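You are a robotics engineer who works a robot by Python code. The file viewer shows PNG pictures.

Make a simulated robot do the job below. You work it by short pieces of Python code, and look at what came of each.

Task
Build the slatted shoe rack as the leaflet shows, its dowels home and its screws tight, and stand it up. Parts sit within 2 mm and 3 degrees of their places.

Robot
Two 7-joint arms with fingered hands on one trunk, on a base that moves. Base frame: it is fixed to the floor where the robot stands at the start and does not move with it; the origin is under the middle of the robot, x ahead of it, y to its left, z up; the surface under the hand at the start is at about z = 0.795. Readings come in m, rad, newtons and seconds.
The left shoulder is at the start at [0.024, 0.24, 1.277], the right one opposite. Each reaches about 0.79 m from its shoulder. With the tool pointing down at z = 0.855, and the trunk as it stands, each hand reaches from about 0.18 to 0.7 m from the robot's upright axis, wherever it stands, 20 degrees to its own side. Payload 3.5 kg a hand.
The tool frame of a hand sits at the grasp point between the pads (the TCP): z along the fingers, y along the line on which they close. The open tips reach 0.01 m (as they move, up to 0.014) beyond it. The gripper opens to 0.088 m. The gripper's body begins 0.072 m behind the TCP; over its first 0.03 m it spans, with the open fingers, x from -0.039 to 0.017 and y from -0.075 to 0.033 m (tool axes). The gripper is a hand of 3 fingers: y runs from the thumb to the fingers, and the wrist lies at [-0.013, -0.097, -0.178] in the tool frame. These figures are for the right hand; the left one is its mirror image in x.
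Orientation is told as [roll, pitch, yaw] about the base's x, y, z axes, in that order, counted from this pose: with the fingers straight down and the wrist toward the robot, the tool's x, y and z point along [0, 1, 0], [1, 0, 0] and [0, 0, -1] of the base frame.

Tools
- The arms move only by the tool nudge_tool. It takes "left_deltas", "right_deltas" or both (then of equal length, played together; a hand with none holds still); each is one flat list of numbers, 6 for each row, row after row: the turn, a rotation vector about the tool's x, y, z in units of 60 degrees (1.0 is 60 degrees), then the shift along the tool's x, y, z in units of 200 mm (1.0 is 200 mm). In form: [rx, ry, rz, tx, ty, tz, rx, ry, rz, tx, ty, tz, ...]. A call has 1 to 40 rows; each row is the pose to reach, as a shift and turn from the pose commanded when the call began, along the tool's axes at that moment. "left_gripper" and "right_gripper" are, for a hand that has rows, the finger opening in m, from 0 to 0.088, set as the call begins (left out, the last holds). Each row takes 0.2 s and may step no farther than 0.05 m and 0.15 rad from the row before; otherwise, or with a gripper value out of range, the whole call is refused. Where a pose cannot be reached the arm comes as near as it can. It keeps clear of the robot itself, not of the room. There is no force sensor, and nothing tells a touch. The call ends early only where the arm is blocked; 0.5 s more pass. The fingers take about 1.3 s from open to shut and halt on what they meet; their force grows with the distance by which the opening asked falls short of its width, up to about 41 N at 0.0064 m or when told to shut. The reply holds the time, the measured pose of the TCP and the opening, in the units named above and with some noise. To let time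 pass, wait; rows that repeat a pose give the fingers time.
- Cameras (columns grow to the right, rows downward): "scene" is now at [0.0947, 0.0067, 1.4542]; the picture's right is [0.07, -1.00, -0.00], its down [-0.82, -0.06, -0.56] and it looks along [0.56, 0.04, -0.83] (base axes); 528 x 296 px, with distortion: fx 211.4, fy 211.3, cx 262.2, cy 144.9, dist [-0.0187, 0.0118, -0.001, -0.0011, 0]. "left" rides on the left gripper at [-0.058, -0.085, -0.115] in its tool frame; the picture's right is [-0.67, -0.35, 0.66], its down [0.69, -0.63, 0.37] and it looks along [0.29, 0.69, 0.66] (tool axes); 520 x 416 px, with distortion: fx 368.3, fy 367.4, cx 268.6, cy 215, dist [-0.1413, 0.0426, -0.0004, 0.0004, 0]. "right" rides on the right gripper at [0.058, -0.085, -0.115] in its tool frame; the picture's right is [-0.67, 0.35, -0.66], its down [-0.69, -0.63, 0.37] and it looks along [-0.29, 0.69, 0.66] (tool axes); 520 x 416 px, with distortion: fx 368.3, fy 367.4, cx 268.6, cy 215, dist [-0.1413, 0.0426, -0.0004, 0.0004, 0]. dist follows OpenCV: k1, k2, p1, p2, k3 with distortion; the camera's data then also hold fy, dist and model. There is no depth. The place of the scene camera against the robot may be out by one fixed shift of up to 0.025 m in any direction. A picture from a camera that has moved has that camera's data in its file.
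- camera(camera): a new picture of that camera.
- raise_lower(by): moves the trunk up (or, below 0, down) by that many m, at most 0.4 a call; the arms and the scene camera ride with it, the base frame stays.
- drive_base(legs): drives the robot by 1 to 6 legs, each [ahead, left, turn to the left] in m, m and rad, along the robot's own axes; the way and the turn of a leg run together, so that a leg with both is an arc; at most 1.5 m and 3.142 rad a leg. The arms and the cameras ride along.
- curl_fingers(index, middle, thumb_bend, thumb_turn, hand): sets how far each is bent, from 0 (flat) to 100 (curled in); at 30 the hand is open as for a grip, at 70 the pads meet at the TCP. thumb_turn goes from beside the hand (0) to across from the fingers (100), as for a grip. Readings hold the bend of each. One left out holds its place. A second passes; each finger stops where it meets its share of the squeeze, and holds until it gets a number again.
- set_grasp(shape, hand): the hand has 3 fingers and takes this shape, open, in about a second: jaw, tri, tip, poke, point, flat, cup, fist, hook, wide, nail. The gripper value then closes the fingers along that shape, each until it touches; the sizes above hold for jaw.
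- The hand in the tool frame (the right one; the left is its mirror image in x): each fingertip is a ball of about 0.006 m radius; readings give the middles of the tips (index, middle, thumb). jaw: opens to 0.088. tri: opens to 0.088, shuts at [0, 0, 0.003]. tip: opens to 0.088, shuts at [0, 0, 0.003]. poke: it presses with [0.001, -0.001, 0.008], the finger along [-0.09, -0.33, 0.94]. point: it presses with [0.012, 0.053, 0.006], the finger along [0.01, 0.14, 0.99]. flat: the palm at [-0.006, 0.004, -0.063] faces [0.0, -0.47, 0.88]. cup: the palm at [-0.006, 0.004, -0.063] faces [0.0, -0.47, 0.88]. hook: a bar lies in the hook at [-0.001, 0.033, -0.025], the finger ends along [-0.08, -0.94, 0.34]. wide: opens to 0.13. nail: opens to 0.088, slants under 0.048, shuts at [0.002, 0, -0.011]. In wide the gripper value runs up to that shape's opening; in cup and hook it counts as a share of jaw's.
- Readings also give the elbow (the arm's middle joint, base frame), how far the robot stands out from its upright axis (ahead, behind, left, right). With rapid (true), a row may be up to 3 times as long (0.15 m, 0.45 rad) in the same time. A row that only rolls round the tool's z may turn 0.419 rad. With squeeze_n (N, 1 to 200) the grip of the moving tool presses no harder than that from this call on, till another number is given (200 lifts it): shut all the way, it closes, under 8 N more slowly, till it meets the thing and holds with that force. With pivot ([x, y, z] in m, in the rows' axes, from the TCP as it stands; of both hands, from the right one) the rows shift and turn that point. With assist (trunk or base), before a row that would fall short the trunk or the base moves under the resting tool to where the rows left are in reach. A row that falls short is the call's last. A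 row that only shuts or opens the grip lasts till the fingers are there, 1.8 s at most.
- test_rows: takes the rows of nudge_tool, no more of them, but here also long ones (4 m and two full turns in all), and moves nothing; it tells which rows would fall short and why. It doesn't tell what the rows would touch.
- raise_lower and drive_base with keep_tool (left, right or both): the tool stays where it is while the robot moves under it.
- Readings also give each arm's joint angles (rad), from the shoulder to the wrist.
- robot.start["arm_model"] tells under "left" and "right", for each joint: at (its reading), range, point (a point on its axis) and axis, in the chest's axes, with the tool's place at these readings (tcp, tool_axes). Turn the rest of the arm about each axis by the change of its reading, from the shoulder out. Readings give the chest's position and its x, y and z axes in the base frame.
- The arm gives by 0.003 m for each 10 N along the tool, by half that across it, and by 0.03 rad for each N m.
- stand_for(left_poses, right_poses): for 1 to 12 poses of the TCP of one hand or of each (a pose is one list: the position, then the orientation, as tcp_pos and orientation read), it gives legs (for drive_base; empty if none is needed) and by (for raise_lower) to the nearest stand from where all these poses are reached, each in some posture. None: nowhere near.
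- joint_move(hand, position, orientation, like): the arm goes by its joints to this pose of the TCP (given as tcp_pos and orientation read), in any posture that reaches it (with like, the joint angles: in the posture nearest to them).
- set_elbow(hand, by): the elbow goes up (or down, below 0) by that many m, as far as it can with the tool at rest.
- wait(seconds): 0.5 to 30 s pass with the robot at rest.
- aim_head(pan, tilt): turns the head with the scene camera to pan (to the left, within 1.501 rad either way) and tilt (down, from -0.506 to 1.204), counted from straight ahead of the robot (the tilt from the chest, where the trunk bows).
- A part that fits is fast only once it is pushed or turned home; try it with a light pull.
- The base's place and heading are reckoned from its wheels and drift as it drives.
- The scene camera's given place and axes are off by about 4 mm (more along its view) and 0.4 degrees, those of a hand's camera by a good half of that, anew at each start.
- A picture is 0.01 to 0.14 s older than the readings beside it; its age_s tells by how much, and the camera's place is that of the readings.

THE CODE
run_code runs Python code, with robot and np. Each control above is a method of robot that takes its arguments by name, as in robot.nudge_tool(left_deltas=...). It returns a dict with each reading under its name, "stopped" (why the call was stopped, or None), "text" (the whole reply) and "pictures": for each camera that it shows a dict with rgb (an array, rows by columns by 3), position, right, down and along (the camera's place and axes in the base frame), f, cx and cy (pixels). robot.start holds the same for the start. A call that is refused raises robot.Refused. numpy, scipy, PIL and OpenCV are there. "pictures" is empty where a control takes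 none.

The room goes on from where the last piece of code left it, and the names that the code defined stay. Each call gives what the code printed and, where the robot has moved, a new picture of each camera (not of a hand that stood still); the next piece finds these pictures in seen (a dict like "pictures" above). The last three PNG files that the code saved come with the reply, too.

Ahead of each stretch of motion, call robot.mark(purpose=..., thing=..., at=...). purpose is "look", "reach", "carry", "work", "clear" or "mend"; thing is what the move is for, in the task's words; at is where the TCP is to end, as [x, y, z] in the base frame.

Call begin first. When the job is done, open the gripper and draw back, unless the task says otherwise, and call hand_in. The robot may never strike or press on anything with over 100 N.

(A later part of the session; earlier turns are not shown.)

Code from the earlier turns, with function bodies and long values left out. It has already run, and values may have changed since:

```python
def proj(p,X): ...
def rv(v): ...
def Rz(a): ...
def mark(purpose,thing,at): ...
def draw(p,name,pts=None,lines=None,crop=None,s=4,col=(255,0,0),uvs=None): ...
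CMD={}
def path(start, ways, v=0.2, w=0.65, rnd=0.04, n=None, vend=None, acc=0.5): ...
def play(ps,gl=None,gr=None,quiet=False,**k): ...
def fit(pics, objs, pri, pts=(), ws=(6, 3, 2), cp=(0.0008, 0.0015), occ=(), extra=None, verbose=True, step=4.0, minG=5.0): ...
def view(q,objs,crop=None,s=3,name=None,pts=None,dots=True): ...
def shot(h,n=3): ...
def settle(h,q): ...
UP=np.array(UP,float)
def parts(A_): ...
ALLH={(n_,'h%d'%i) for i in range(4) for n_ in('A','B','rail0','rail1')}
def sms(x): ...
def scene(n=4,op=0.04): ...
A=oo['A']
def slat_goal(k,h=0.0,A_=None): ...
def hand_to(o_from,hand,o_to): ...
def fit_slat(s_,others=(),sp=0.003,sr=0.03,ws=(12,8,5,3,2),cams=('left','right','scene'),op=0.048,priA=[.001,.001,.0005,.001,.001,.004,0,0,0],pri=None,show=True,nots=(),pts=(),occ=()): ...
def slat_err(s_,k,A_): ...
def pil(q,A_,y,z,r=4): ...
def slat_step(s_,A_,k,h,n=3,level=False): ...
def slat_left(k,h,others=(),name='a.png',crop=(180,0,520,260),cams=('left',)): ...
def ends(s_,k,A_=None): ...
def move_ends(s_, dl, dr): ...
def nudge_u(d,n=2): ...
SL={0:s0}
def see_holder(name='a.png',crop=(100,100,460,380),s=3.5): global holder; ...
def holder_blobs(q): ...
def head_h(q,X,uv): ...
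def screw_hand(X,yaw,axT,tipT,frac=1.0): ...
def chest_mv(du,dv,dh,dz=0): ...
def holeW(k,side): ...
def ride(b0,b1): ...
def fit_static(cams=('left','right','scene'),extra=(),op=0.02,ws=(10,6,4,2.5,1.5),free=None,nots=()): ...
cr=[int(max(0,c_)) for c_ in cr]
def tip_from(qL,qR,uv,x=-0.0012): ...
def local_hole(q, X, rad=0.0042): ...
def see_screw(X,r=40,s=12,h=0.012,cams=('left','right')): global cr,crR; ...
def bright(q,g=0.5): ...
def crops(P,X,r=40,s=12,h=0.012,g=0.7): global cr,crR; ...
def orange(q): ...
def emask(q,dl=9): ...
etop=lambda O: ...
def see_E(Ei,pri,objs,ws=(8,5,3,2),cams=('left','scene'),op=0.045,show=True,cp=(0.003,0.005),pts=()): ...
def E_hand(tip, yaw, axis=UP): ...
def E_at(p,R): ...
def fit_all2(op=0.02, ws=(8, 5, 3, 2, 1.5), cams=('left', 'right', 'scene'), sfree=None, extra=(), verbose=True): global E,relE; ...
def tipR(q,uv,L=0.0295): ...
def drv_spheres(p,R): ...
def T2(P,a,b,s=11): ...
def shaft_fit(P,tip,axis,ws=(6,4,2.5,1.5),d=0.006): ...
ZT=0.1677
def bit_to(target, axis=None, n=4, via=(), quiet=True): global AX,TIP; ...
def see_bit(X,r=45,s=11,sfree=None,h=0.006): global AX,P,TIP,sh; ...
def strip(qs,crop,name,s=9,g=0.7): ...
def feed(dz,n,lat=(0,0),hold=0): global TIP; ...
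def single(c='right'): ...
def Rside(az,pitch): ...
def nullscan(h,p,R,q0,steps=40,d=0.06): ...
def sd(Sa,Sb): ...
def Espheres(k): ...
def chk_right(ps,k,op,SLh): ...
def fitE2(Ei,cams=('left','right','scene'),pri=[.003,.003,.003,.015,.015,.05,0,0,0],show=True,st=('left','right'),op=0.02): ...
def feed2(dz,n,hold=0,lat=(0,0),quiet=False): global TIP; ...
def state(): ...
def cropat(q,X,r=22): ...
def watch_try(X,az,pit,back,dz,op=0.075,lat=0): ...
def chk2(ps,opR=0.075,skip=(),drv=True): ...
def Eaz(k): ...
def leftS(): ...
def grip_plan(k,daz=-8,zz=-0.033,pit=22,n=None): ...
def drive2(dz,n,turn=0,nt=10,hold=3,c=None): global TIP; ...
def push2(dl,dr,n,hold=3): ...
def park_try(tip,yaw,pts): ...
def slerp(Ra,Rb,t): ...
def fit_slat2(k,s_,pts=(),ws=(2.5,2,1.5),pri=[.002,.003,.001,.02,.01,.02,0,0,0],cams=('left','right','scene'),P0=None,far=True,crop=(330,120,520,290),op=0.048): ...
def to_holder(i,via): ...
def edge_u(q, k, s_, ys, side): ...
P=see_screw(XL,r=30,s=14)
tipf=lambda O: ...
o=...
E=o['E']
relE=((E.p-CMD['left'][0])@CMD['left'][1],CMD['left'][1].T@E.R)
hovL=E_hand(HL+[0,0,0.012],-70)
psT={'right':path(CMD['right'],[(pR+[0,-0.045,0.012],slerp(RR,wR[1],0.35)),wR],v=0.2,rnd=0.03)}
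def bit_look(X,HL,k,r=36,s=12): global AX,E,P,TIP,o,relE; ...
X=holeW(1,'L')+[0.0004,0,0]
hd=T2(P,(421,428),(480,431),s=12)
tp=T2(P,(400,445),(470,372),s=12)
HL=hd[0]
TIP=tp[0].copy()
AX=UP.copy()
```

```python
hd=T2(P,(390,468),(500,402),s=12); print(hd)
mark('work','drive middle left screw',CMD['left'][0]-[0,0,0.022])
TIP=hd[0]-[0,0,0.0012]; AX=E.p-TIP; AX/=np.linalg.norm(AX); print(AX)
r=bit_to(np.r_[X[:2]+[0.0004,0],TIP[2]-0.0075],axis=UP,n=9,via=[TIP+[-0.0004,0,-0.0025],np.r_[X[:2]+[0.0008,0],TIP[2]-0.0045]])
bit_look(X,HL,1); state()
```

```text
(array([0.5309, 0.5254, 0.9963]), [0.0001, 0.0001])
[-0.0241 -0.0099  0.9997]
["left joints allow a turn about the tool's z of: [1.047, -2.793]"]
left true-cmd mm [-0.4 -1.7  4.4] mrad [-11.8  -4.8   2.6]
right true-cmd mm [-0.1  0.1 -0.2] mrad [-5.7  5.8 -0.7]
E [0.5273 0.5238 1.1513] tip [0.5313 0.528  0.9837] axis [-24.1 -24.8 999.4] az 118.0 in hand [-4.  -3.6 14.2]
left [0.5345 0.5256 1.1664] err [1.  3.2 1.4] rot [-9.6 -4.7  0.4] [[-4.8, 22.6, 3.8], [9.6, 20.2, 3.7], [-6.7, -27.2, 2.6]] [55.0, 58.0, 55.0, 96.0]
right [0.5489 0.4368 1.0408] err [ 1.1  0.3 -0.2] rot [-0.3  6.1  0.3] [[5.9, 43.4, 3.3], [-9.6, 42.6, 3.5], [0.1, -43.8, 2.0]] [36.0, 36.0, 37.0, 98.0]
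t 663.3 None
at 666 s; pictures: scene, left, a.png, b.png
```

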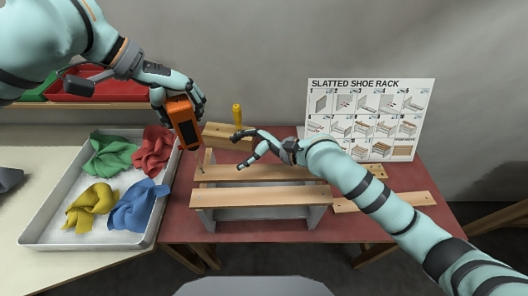

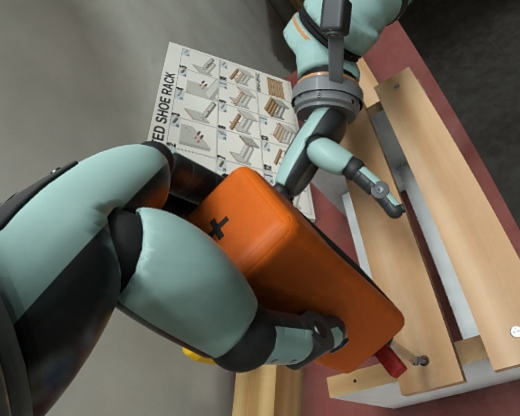

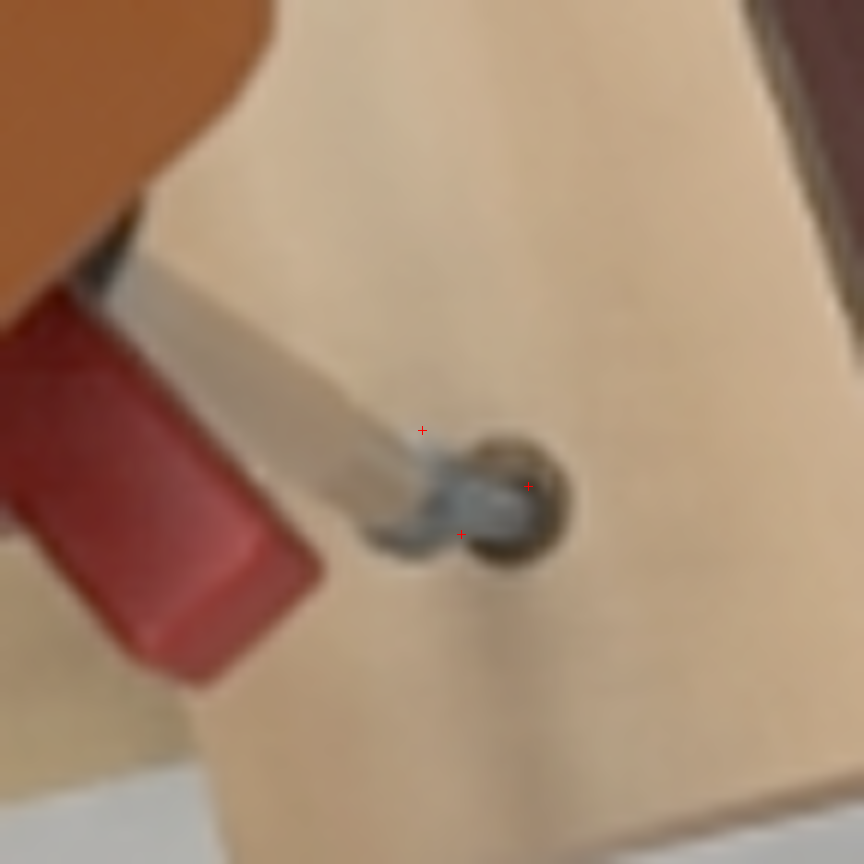

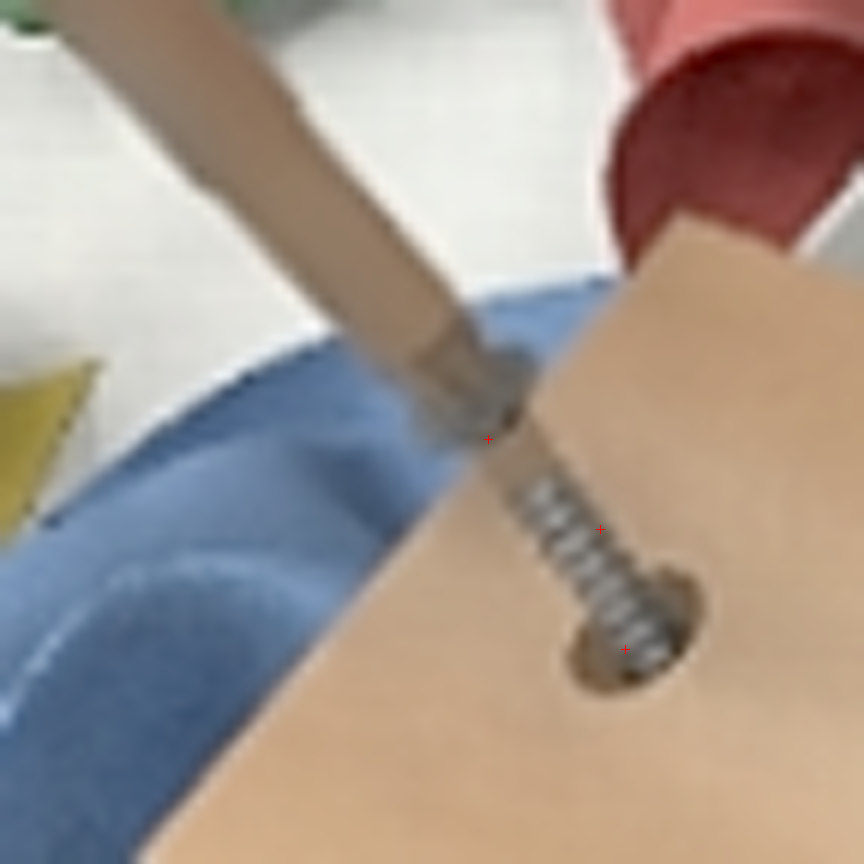

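```python
hd=T2(P,(402,500),(474,398),s=12); ho=T2(P,(510,502),(636,630),s=12); print(hd,ho,hd[0]-ho[0],ho[0]-X)
qs_=[shot('right',1) for i in range(4)]; strip(qs_,(crR[0]+22,crR[1]+16,crR[0]+62,crR[1]+62),'a.png',s=9)
ql=shot('left',1); draw(bright(ql,0.8),'b.png',s=2)
print(edge_u(P[0],1,SL[1],[-0.125,-0.1,-0.05,0.05,0.125,0.162],-1),edge_u(P[0],0,SL[1],[-0.125,-0.1,-0.05,0.05,0.125,0.162],1))
```

```text
(array([0.5311, 0.5277, 0.9963]), [0.0003, 0.0003]) (array([0.5288, 0.5258, 0.9791]), [0.0001, 0.0001]) [0.0023 0.0019 0.0172] [ 0.0014  0.0007 -0.0003]
[0.46, 0.53, 0.78, 1.52, 1.98, 2.26] [0.56, 0.4, 0.42, 0.31, 0.23, 0.33]
at 669 s; pictures: a.png, b.png
```

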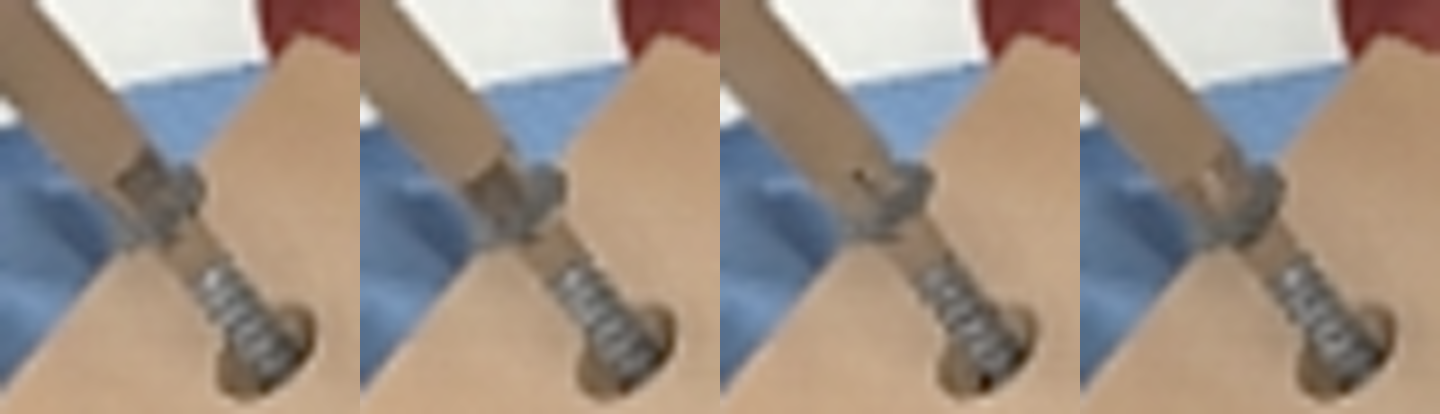

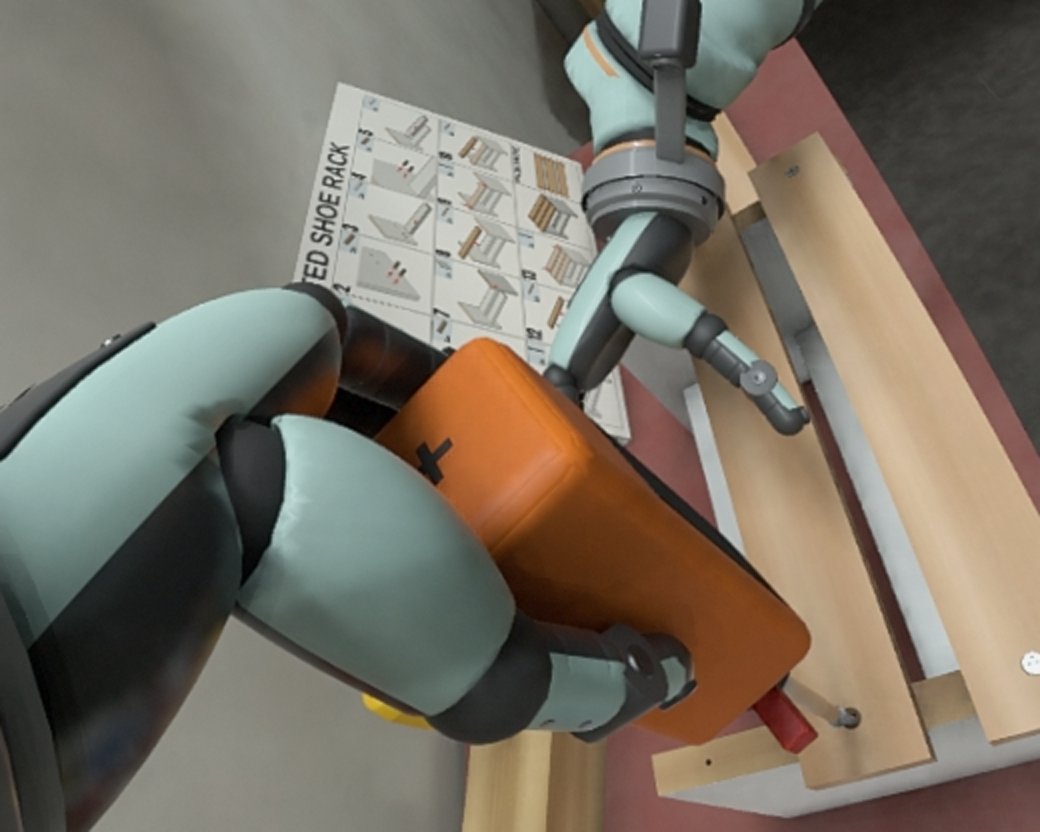

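```python
p0,R0=CMD['left']; mark('mend','middle left screw',p0+[0,0,0.02])
r=play({'left':path((p0,R0),[(p0+[0,0,0.02],R0)],n=4)})
CMD['left']=(CMD['left'][0]-[0,0,0.004],CMD['left'][1])
o,P=fit_static(cams=('left','right'),ws=(6,4,2.5,1.5))
print(edge_u(P[0],1,SL[1],[-0.125,-0.1,-0.05,0.05,0.1,0.125,0.162],-1),edge_u(P[0],0,SL[1],[-0.125,-0.1,-0.05,0.05,0.1,0.125,0.162],1))
crops(P,X,r=36,s=12,h=0.018); draw(bright(P[0],0.8),'c.png',s=2)
```

```text
left n 4 at [0.5348 0.5264 1.1828] err mm [ 1.2  4.1 -2.2] rot [-0.008 -0.004  0.001] grip 0.0325 q [ 1.02  1.06 -0.58  2.01  2.2  -1.58  0.37]
["left joints allow a turn about the tool's z of: [0.873, -2.793]"]
left true-cmd mm [1.1 1.1 0.6] mrad [-11.   -3.5   0.8]
right true-cmd mm [ 2.3  1.6 -1.7] mrad [-2.6  7.8 -1.8]
[0.43, 0.53, 0.47, 0.59, 0.63, 0.7, 0.76] [0.57, 0.62, 0.6, 0.48, 0.47, 0.5, 0.5]
at 671 s; pictures: scene, left, a.png, b.png, c.png
```

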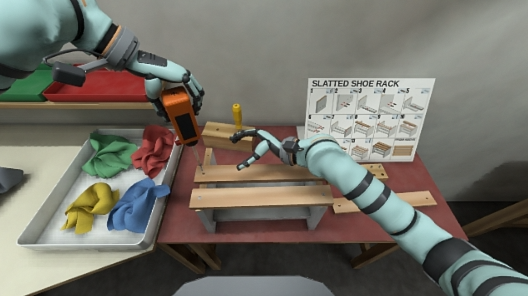

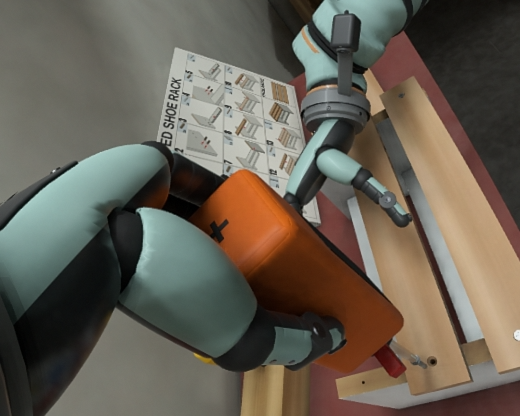

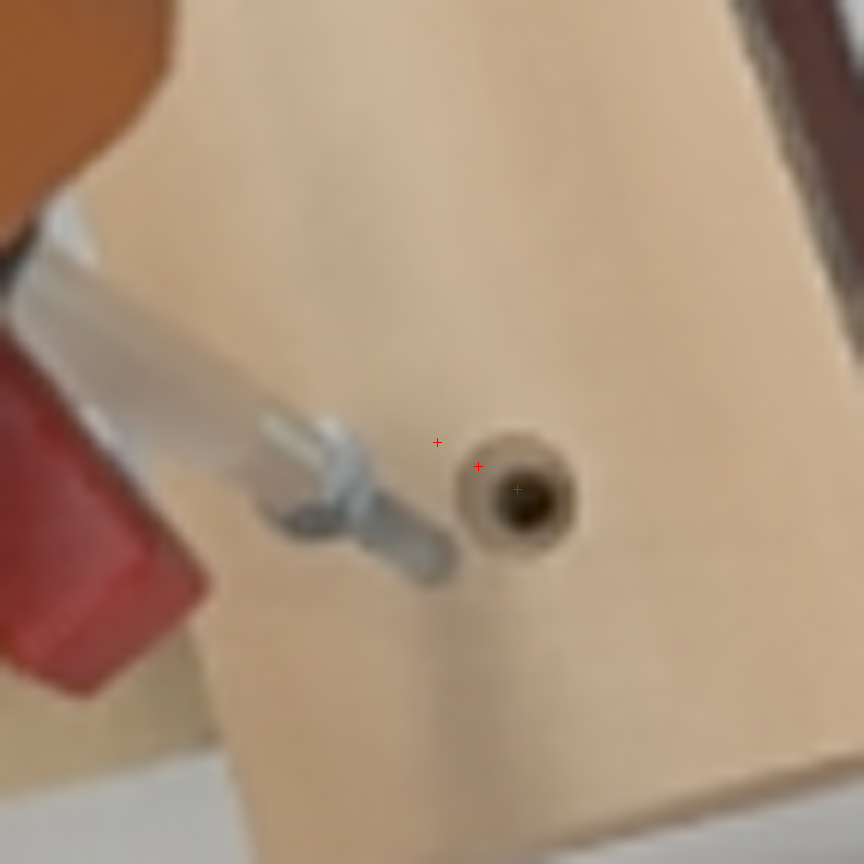

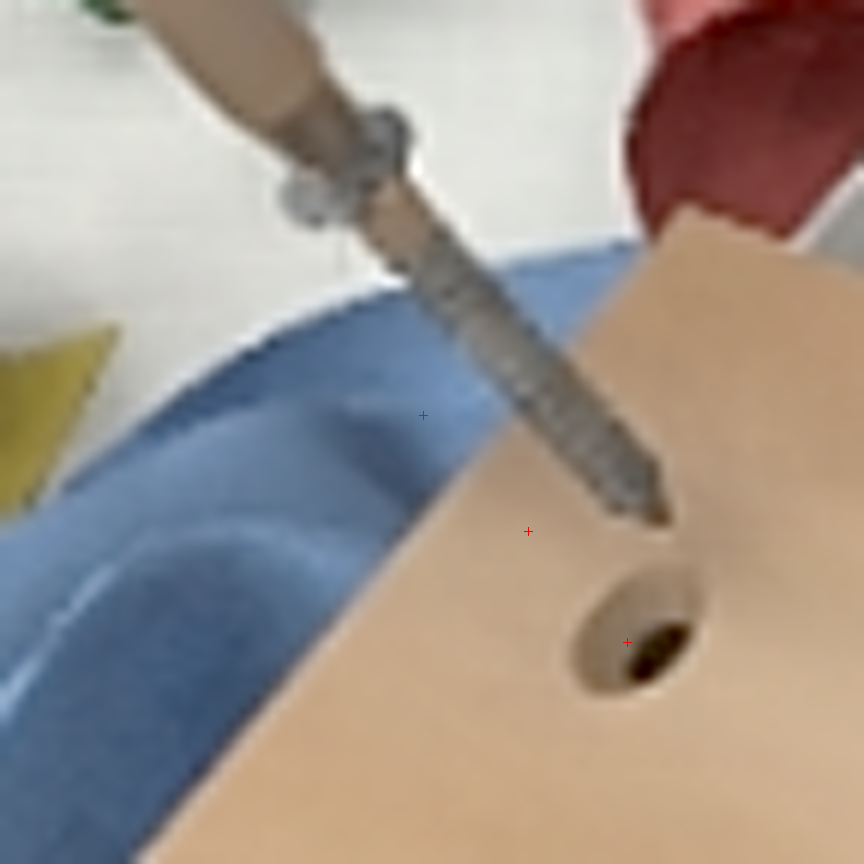

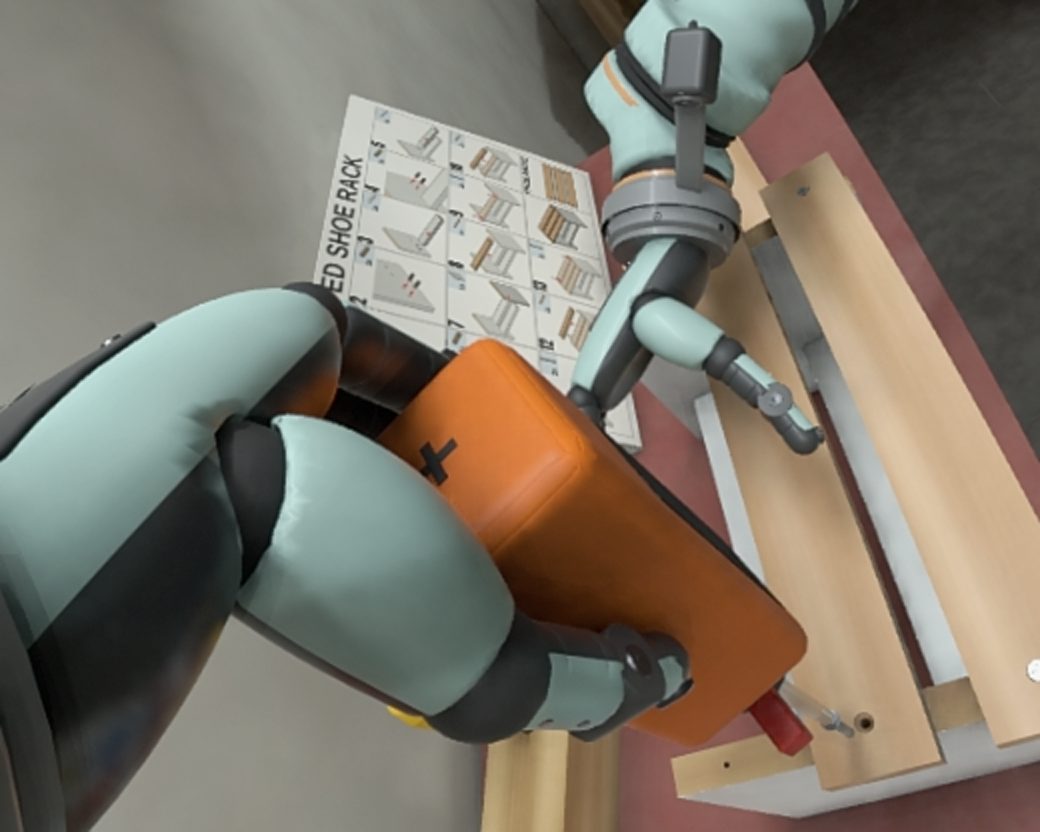

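```python
st=T2(P,(444,572),(667,524),s=12); hd=T2(P,(316,478),(346,166),s=12); ho=T2(P,(516,494),(637,628),s=12); print(st,hd,ho,np.linalg.norm(st[0]-hd[0]),ho[0]-holeW(1,'L'))
def fitE3(P,tip,axis,pts=(),az=None,show=True,pri=[.003,.003,.003,.02,.02,.06,0,0,0]):
    # cameras held fixed at their fitted places
    global E,relE
    Ei=E.copy(); Ei.R=rv(np.cross(E.R[:,2],axis))@E.R; Ei.p=tip+Ei.R[:,2]*ZT; qs=[]
    for q in P[:2]:
        k=dict(q); k['cp']=(1e-6,1e-6); k['not']=ALLH; qs.append(emask(k))
    tipf=lambda O:O['E'].W([0,0,-ZT])
    o,P2=fit(qs,[Ei],{'E':pri},ws=(8,5,3,2,1.5),minG=3,step=3,verbose=False,pts=[(i,tipf,proj(q,tip[None])[0]) for i,q in enumerate(P[:2])])
    E=o['E']; relE=((E.p-CMD['left'][0])@CMD['left'][1],CMD['left'][1].T@E.R); print('E',E.p,'axis',(E.R[:,2]*1e3).round(1),'az %.1f'%Eaz(E),'in hand',(relE[0]*1e3).round(1),(relE[1][:,2]*1e3).round(1))
    if show: view(P2[0],{'E':E},s=2,name='c.png')
    return P2
ax=hd[0]-st[0]; ax/=np.linalg.norm(ax); print(ax)
bt=hd[0]-ax*0.003; c0=CMD['left'][0]+CMD['left'][1]@[-0.0045,-0.003,0.008]; a0=(c0-bt)/np.linalg.norm(c0-bt); print(a0,np.linalg.norm(c0-bt))
P2=fitE3(P,bt,a0)
sh,PP=shaft_fit(P[:2],bt,E.R[:,2],d=0.0066); print(sh.R[:,2])
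```

```text
(array([0.5339, 0.5292, 0.9791]), [0.0002, 0.0002]) (array([0.533 , 0.5279, 1.0112]), [0.0003, 0.0003]) (array([0.528 , 0.5254, 0.9793]), [0.0004, 0.0004]) 0.032081770368471235 [ 0.001   0.0002 -0.0001]
[-0.0285 -0.0396  0.9988]
[-0.0266 -0.0216  0.9994] 0.1660352686484729
E [0.5305 0.523  1.1732] axis [  0.1 -53.5 998.6] az 116.7 in hand [-3.1 -1.1  8.8] [-117.    58.7 -991.4]
[-0.0518 -0.1472  0.9877]
at 671 s; pictures: c.png
```

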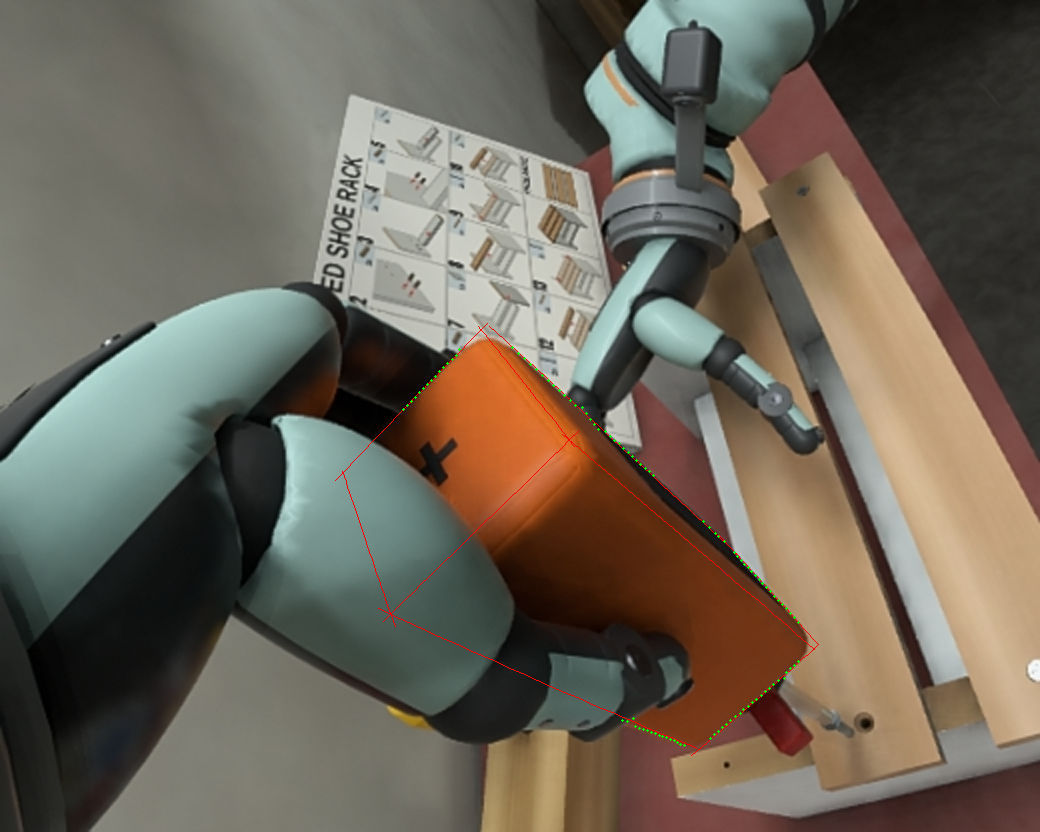

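```python
XH=holeW(1,'L')+[0.0006,0.0002,0]
TIP=st[0]+[0,0,0.0007]; AX=np.array([-0.022,-0.032,1]); AX/=np.linalg.norm(AX)
mark('mend','screw back into the middle left hole',CMD['left'][0]+XH-TIP)
r=bit_to(XH+[0,0,0.0012],axis=UP,n=5,via=[TIP+[-0.001,-0.0007,0.002],XH+[0.001,0.0007,0.0026]])
o,P=fit_static(cams=('left','right'),ws=(6,4,2.5,1.5)); crops(P,X,r=36,s=12,h=0.018)
```

```text
["left joints allow a turn about the tool's z of: [0.873, -2.793]"]
left true-cmd mm [-0.2 -0.1 -0.2] mrad [-12.8  -6.3   1. ]
right true-cmd mm [-0.  -0.1  0.1] mrad [-2.8  7.3 -1.8]
at 672 s; pictures: scene, a.png, b.png
```

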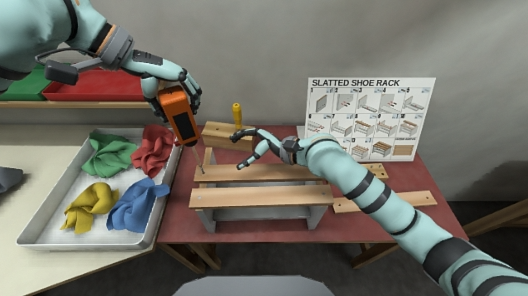

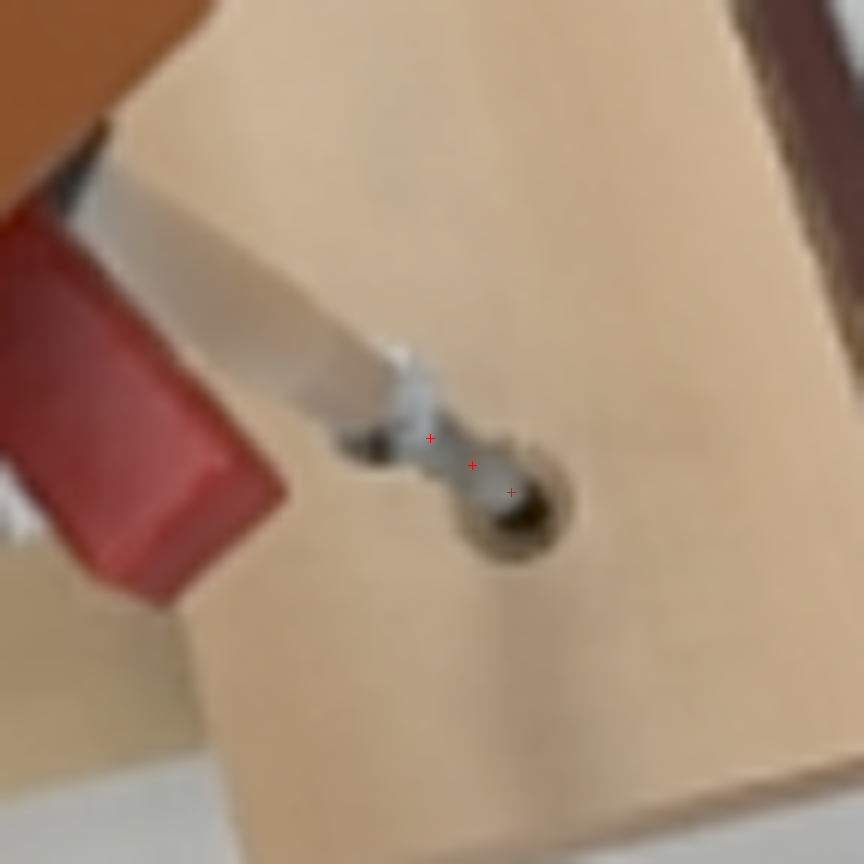

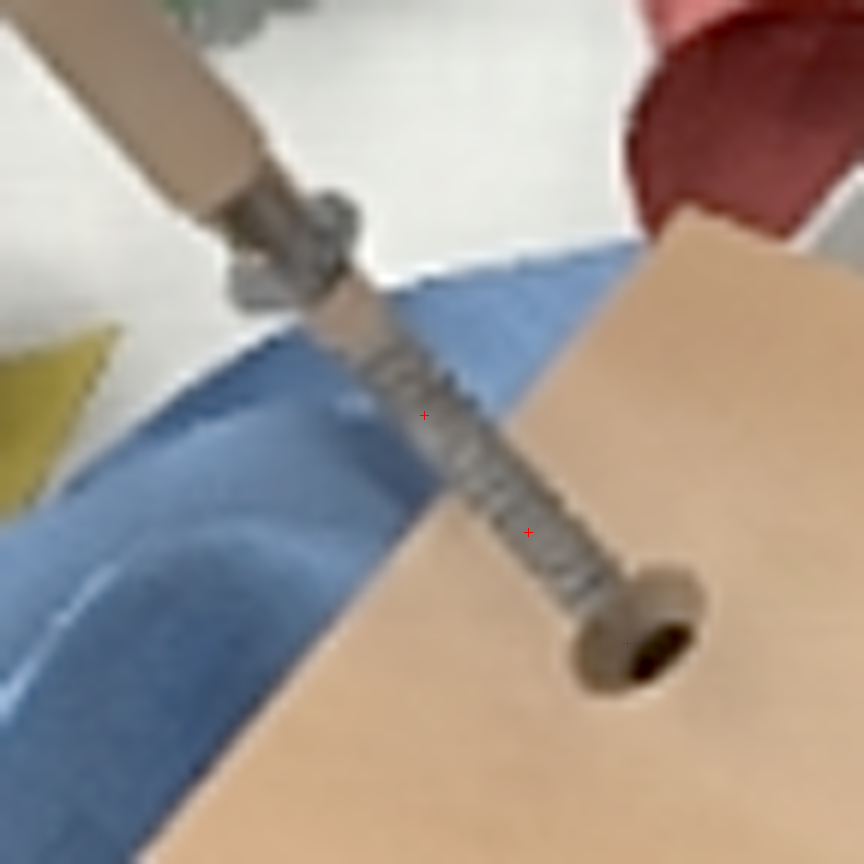

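```python
r=feed(0.0175,7,lat=(0.0002,0.0003))
o,P=fit_static(cams=('left','right'),ws=(6,4,2.5,1.5)); crops(P,X,r=36,s=12,h=0.018)
```

```text
left n 7 at [0.5337 0.5277 1.1674] err mm [0.9 1.4 2.6] rot [-0.008 -0.008  0.002] grip 0.0307 q [ 0.95  1.05 -0.55  2.01  2.18 -1.56  0.34]
["left joints allow a turn about the tool's z of: [0.873, -2.793]"]
left true-cmd mm [ 0.5 -0.5  0.7] mrad [-12.4  -5.5   1.1]
right true-cmd mm [-0.   0.  -0.1] mrad [-2.4  7.8 -1.8]
at 674 s; pictures: scene, left, a.png, b.png
```

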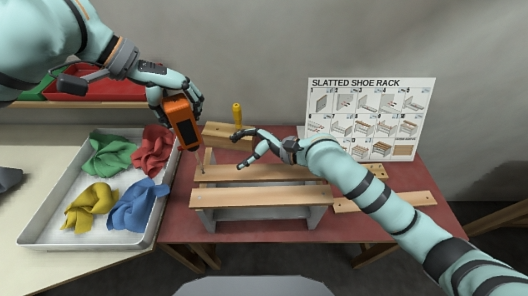

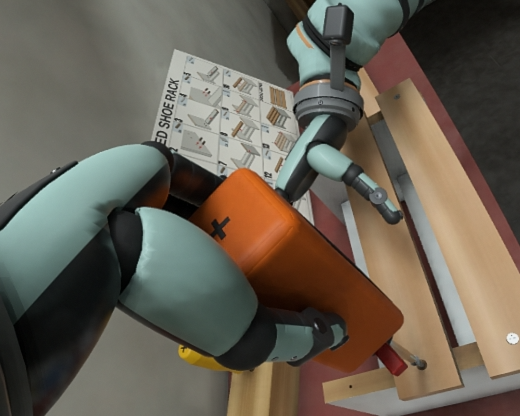

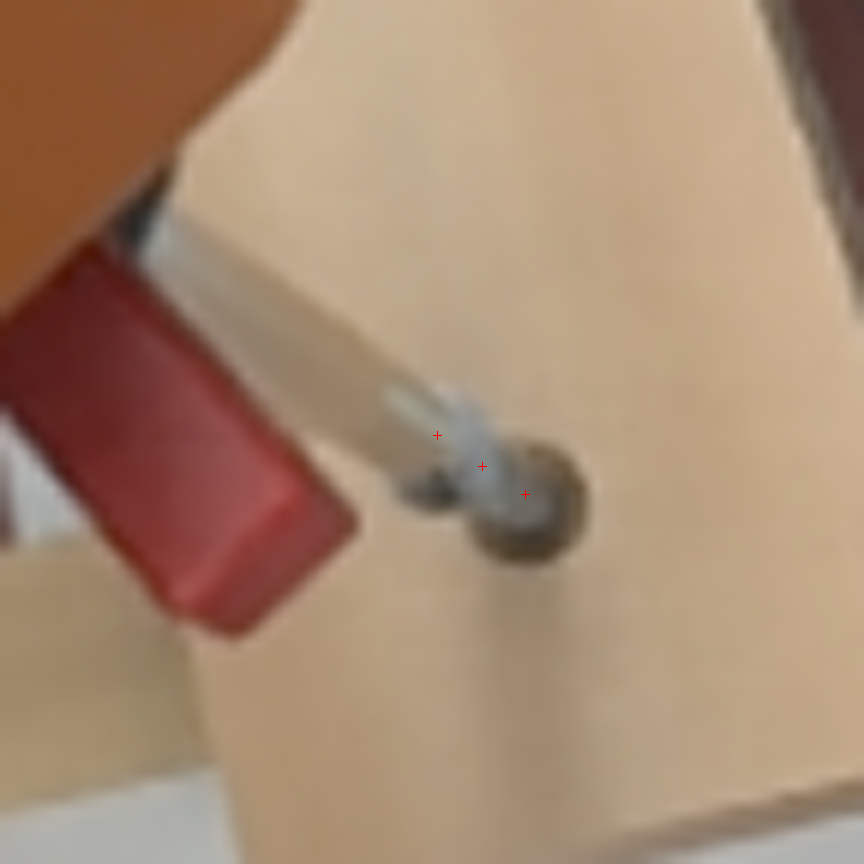

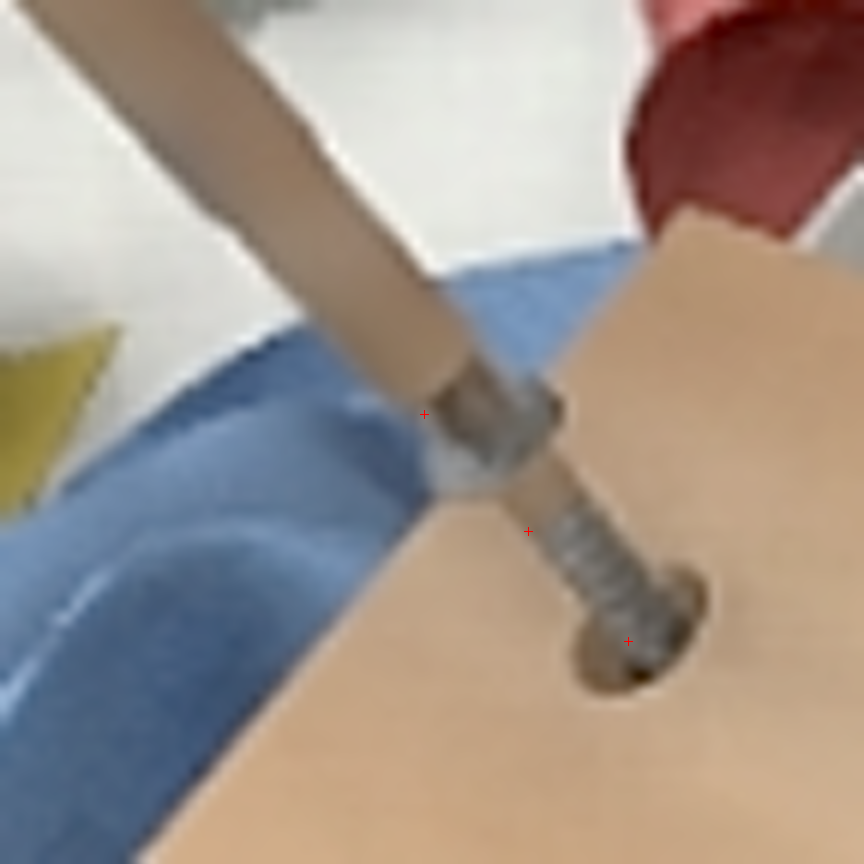

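```python
hd=T2(P,(445,448),(494,438),s=12); ho=T2(P,(527,502),(641,630),s=12); print(hd,ho,hd[0]-holeW(1,'L'),ho[0]-holeW(1,'L'))
print(edge_u(P[0],1,SL[1],[-0.125,-0.1,-0.05,0.05,0.1,0.125,0.162],-1),edge_u(P[0],0,SL[1],[-0.125,-0.1,-0.05,0.05,0.1,0.125,0.162],1))
Xp=holeW(2,'L')-[0,0,0.014]; c_=cropat(P[0],Xp,10); draw(P[0],'a.png',crop=c_,s=30,pts=[Xp,Xp+[0.001,0,0],Xp+[0,0.002,0]])
Xp=holeW(2,'L')-[0,0,0.014]; c_=cropat(P[1],Xp,10); draw(P[1],'b.png',crop=c_,s=30,pts=[Xp,Xp+[0.001,0,0],Xp+[0,0.002,0]])
```

```text
(array([0.5287, 0.5249, 0.9952]), [0.0005, 0.0005]) (array([0.528 , 0.5255, 0.9789]), [0.0004, 0.0004]) [ 0.0017 -0.0003  0.0158] [ 0.0009  0.0003 -0.0005]
[0.56, 0.46, 0.44, 0.59, 0.66, 0.68, 0.73] [0.5, 0.53, 0.51, 0.46, 0.51, 0.5, 0.58]
at 674 s; pictures: a.png, b.png
```

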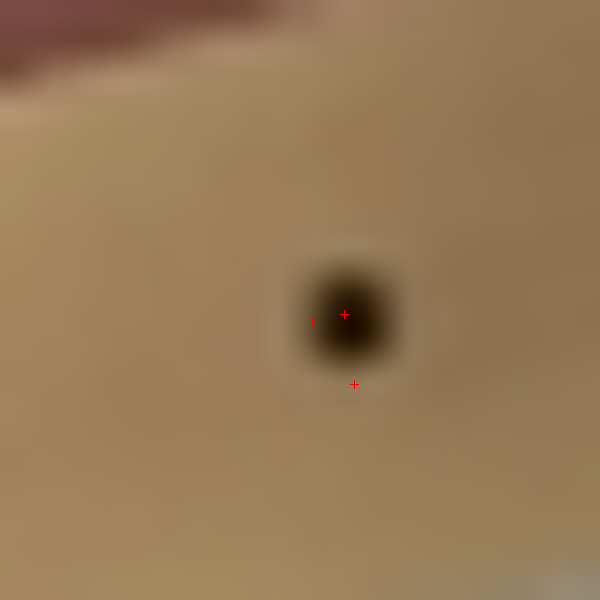

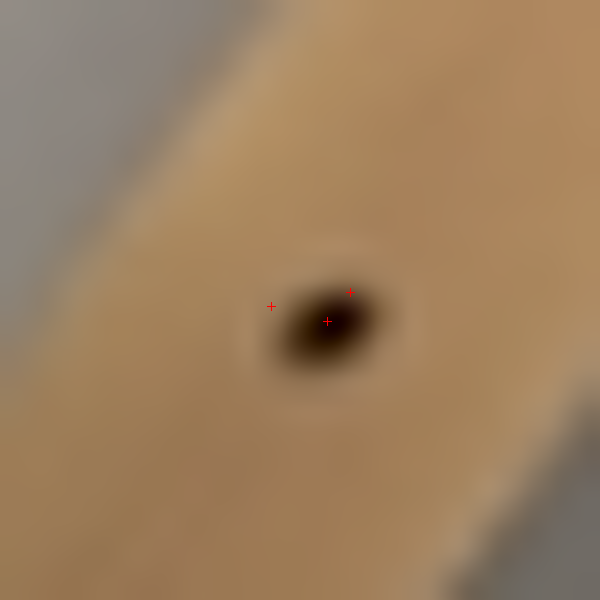

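```python
mark('work','drive middle left screw',CMD['left'][0]-[0,0,0.022])
p0,R0=CMD['left']
r=play({'left':path((p0,R0),[(p0+[-0.0016,0.0003,-0.0015],R0),(p0+[-0.0018,0.0003,-0.0065],R0)],n=9,rnd=0.001)})
o,P=fit_static(cams=('left','right'),ws=(6,4,2.5,1.5)); crops(P,X,r=36,s=12,h=0.018)
```

```text
left n 9 at [0.5314 0.5271 1.1632] err mm [-0.   1.   4.2] rot [-0.01  -0.009  0.003] grip 0.0303 q [ 0.94  1.05 -0.55  2.02  2.17 -1.56  0.34]
["left joints allow a turn about the tool's z of: [0.873, -2.793]"]
left true-cmd mm [-0.6 -0.4  3.1] mrad [-13.9  -7.1   4.2]
right true-cmd mm [-0.4 -0.3  0.1] mrad [-1.6  7.3 -1.4]
at 678 s; pictures: scene, left, a.png, b.png
```

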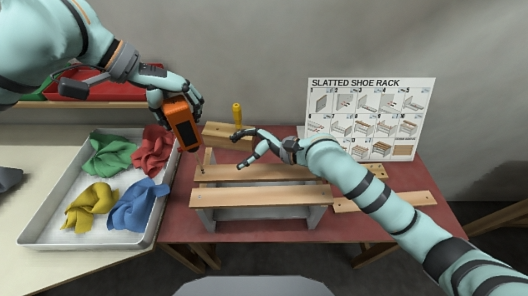

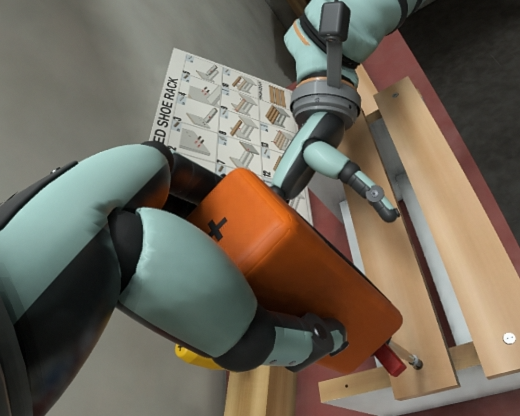

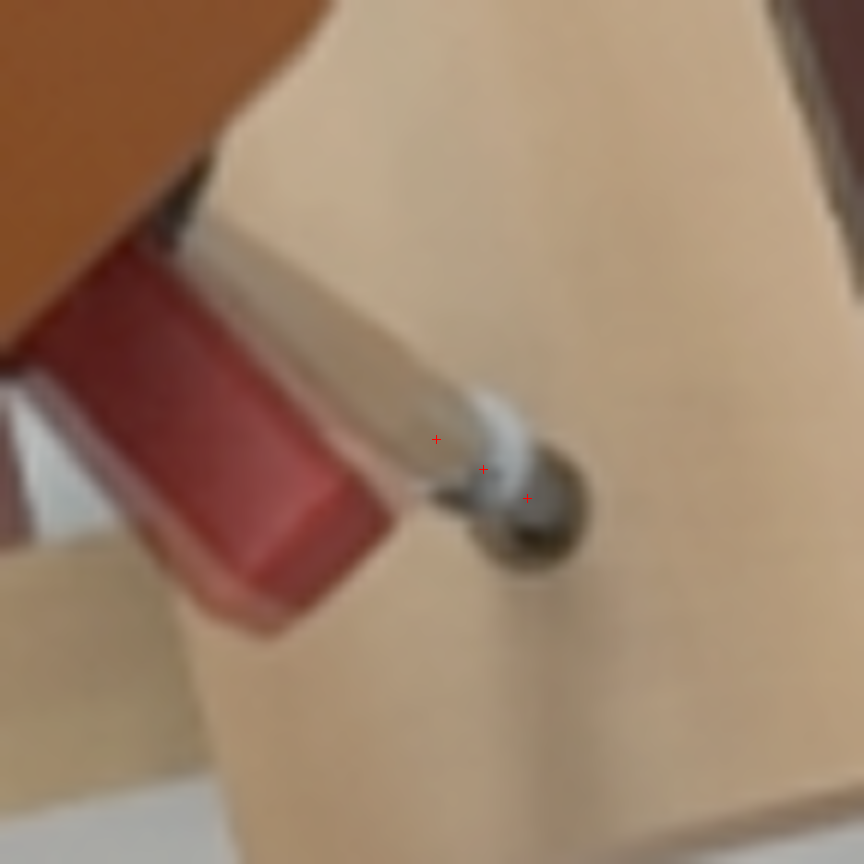

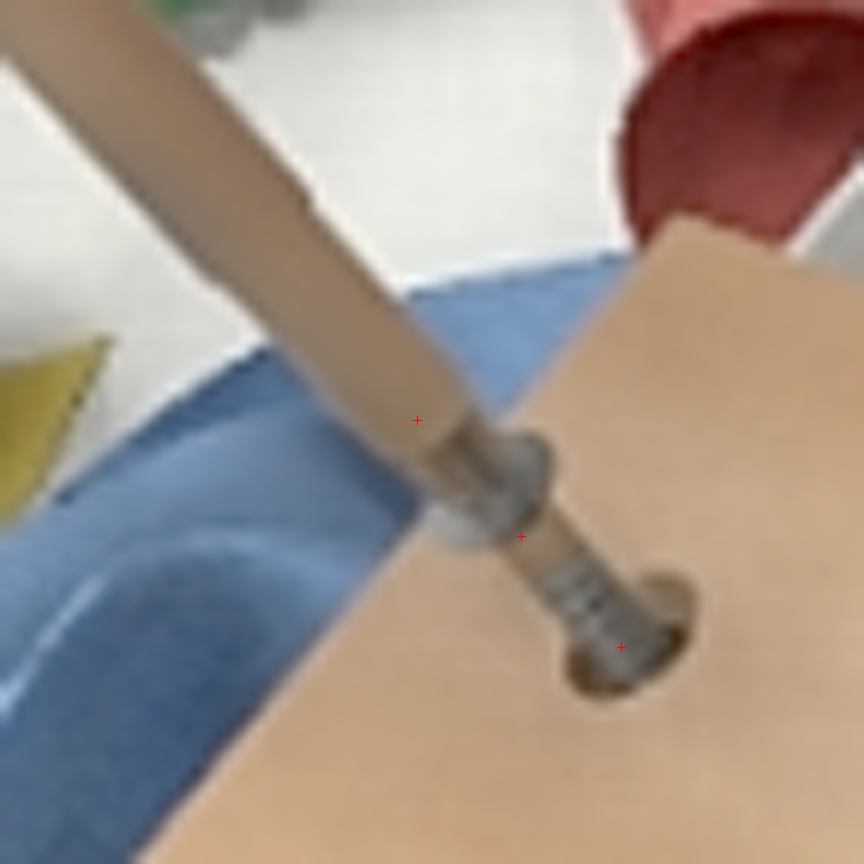

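```python
o,P=fit_static(cams=('left','right'),ws=(6,4,2.5,1.5)); crops(P,X,r=36,s=12,h=0.018)
hd=T2(P,(470,455),(490,492),s=12); print(hd,hd[0]-holeW(1,'L'))
bt=hd[0]-[0,0,0.003]; c0=CMD['left'][0]+CMD['left'][1]@[-0.0045,-0.003,0.008]; a0=(c0-bt)/np.linalg.norm(c0-bt); print(a0,np.linalg.norm(c0-bt))
E.R=rv(np.cross(E.R[:,2],a0))@E.R; E.p=bt+a0*ZT
o,P=fitE2(E,cams=('left','right','scene'),pri=[.002,.002,.002,.01,.01,.05,0,0,0],show=False,op=0.07); view(P[0],{'E':o['E']},s=2,name='c.png')
Ek=E.copy(); Ek.R=Rz(np.radians(Eaz(o['E'])-Eaz(E)))@E.R; E=Ek
SLh=leftS(); psG,G,Rs_=grip_plan(E,zz=-0.030,pit=20); chk_right(psG,E,0.075,SLh)
```

```text
left true-cmd mm [ 0.2  0.5 -1.1] mrad [-13.4  -6.9   4.7]
right true-cmd mm [0.1 0.1 0. ] mrad [-2.   7.4 -1.6]
(array([0.5274, 0.5251, 0.9929]), [0.0004, 0.0004]) [ 0.0004 -0.0001  0.0135]
[-0.0149  0.0114  0.9998] 0.16357852395925093
E p [0.5253 0.5277 1.1578] z-axis [-0.0105  0.0228  0.9997] x-axis [ 0.4856 -0.8738  0.025 ] dim [ 41.1  41.1 107.6] tip [0.5271 0.5239 0.9901] az 119.1
left true [0.5314 0.5261 1.1615] true-meas [-0.  -1.  -1.7] true-cmd [ 0.3 -0.1  0.5] E in hand [-4.7 -3.8  4.2]
right true [0.5494 0.439  1.0394] true-meas [ 0.5  1.9 -2. ] true-cmd [-0.3  1.1 -0.1] E in hand [144.4  -3.   39.9]
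left/body/nose/room [(111, 84, 65, 51), (98, 73, 56, 60), (78, 57, 44, 72), (56, 44, 39, 71), (36, 35, 38, 69), (22, 21, 36, 67), (14, 13, 33, 64), (6, 11, 29, 61), (3, 10, 29, 61)]
0.0 [ 0.68  0.31 -0.7   1.89  1.2  -0.91  1.4 ] [0.06 0.05 0.02 0.01 0.07 0.04 0.05]
every row is in reach
right fingertips at the last pose, as now bent (base frame): [[0.646, 0.447, 1.133], [0.647, 0.442, 1.12], [0.562, 0.426, 1.13]]
at 680 s; pictures: scene, a.png, b.png, c.png
```

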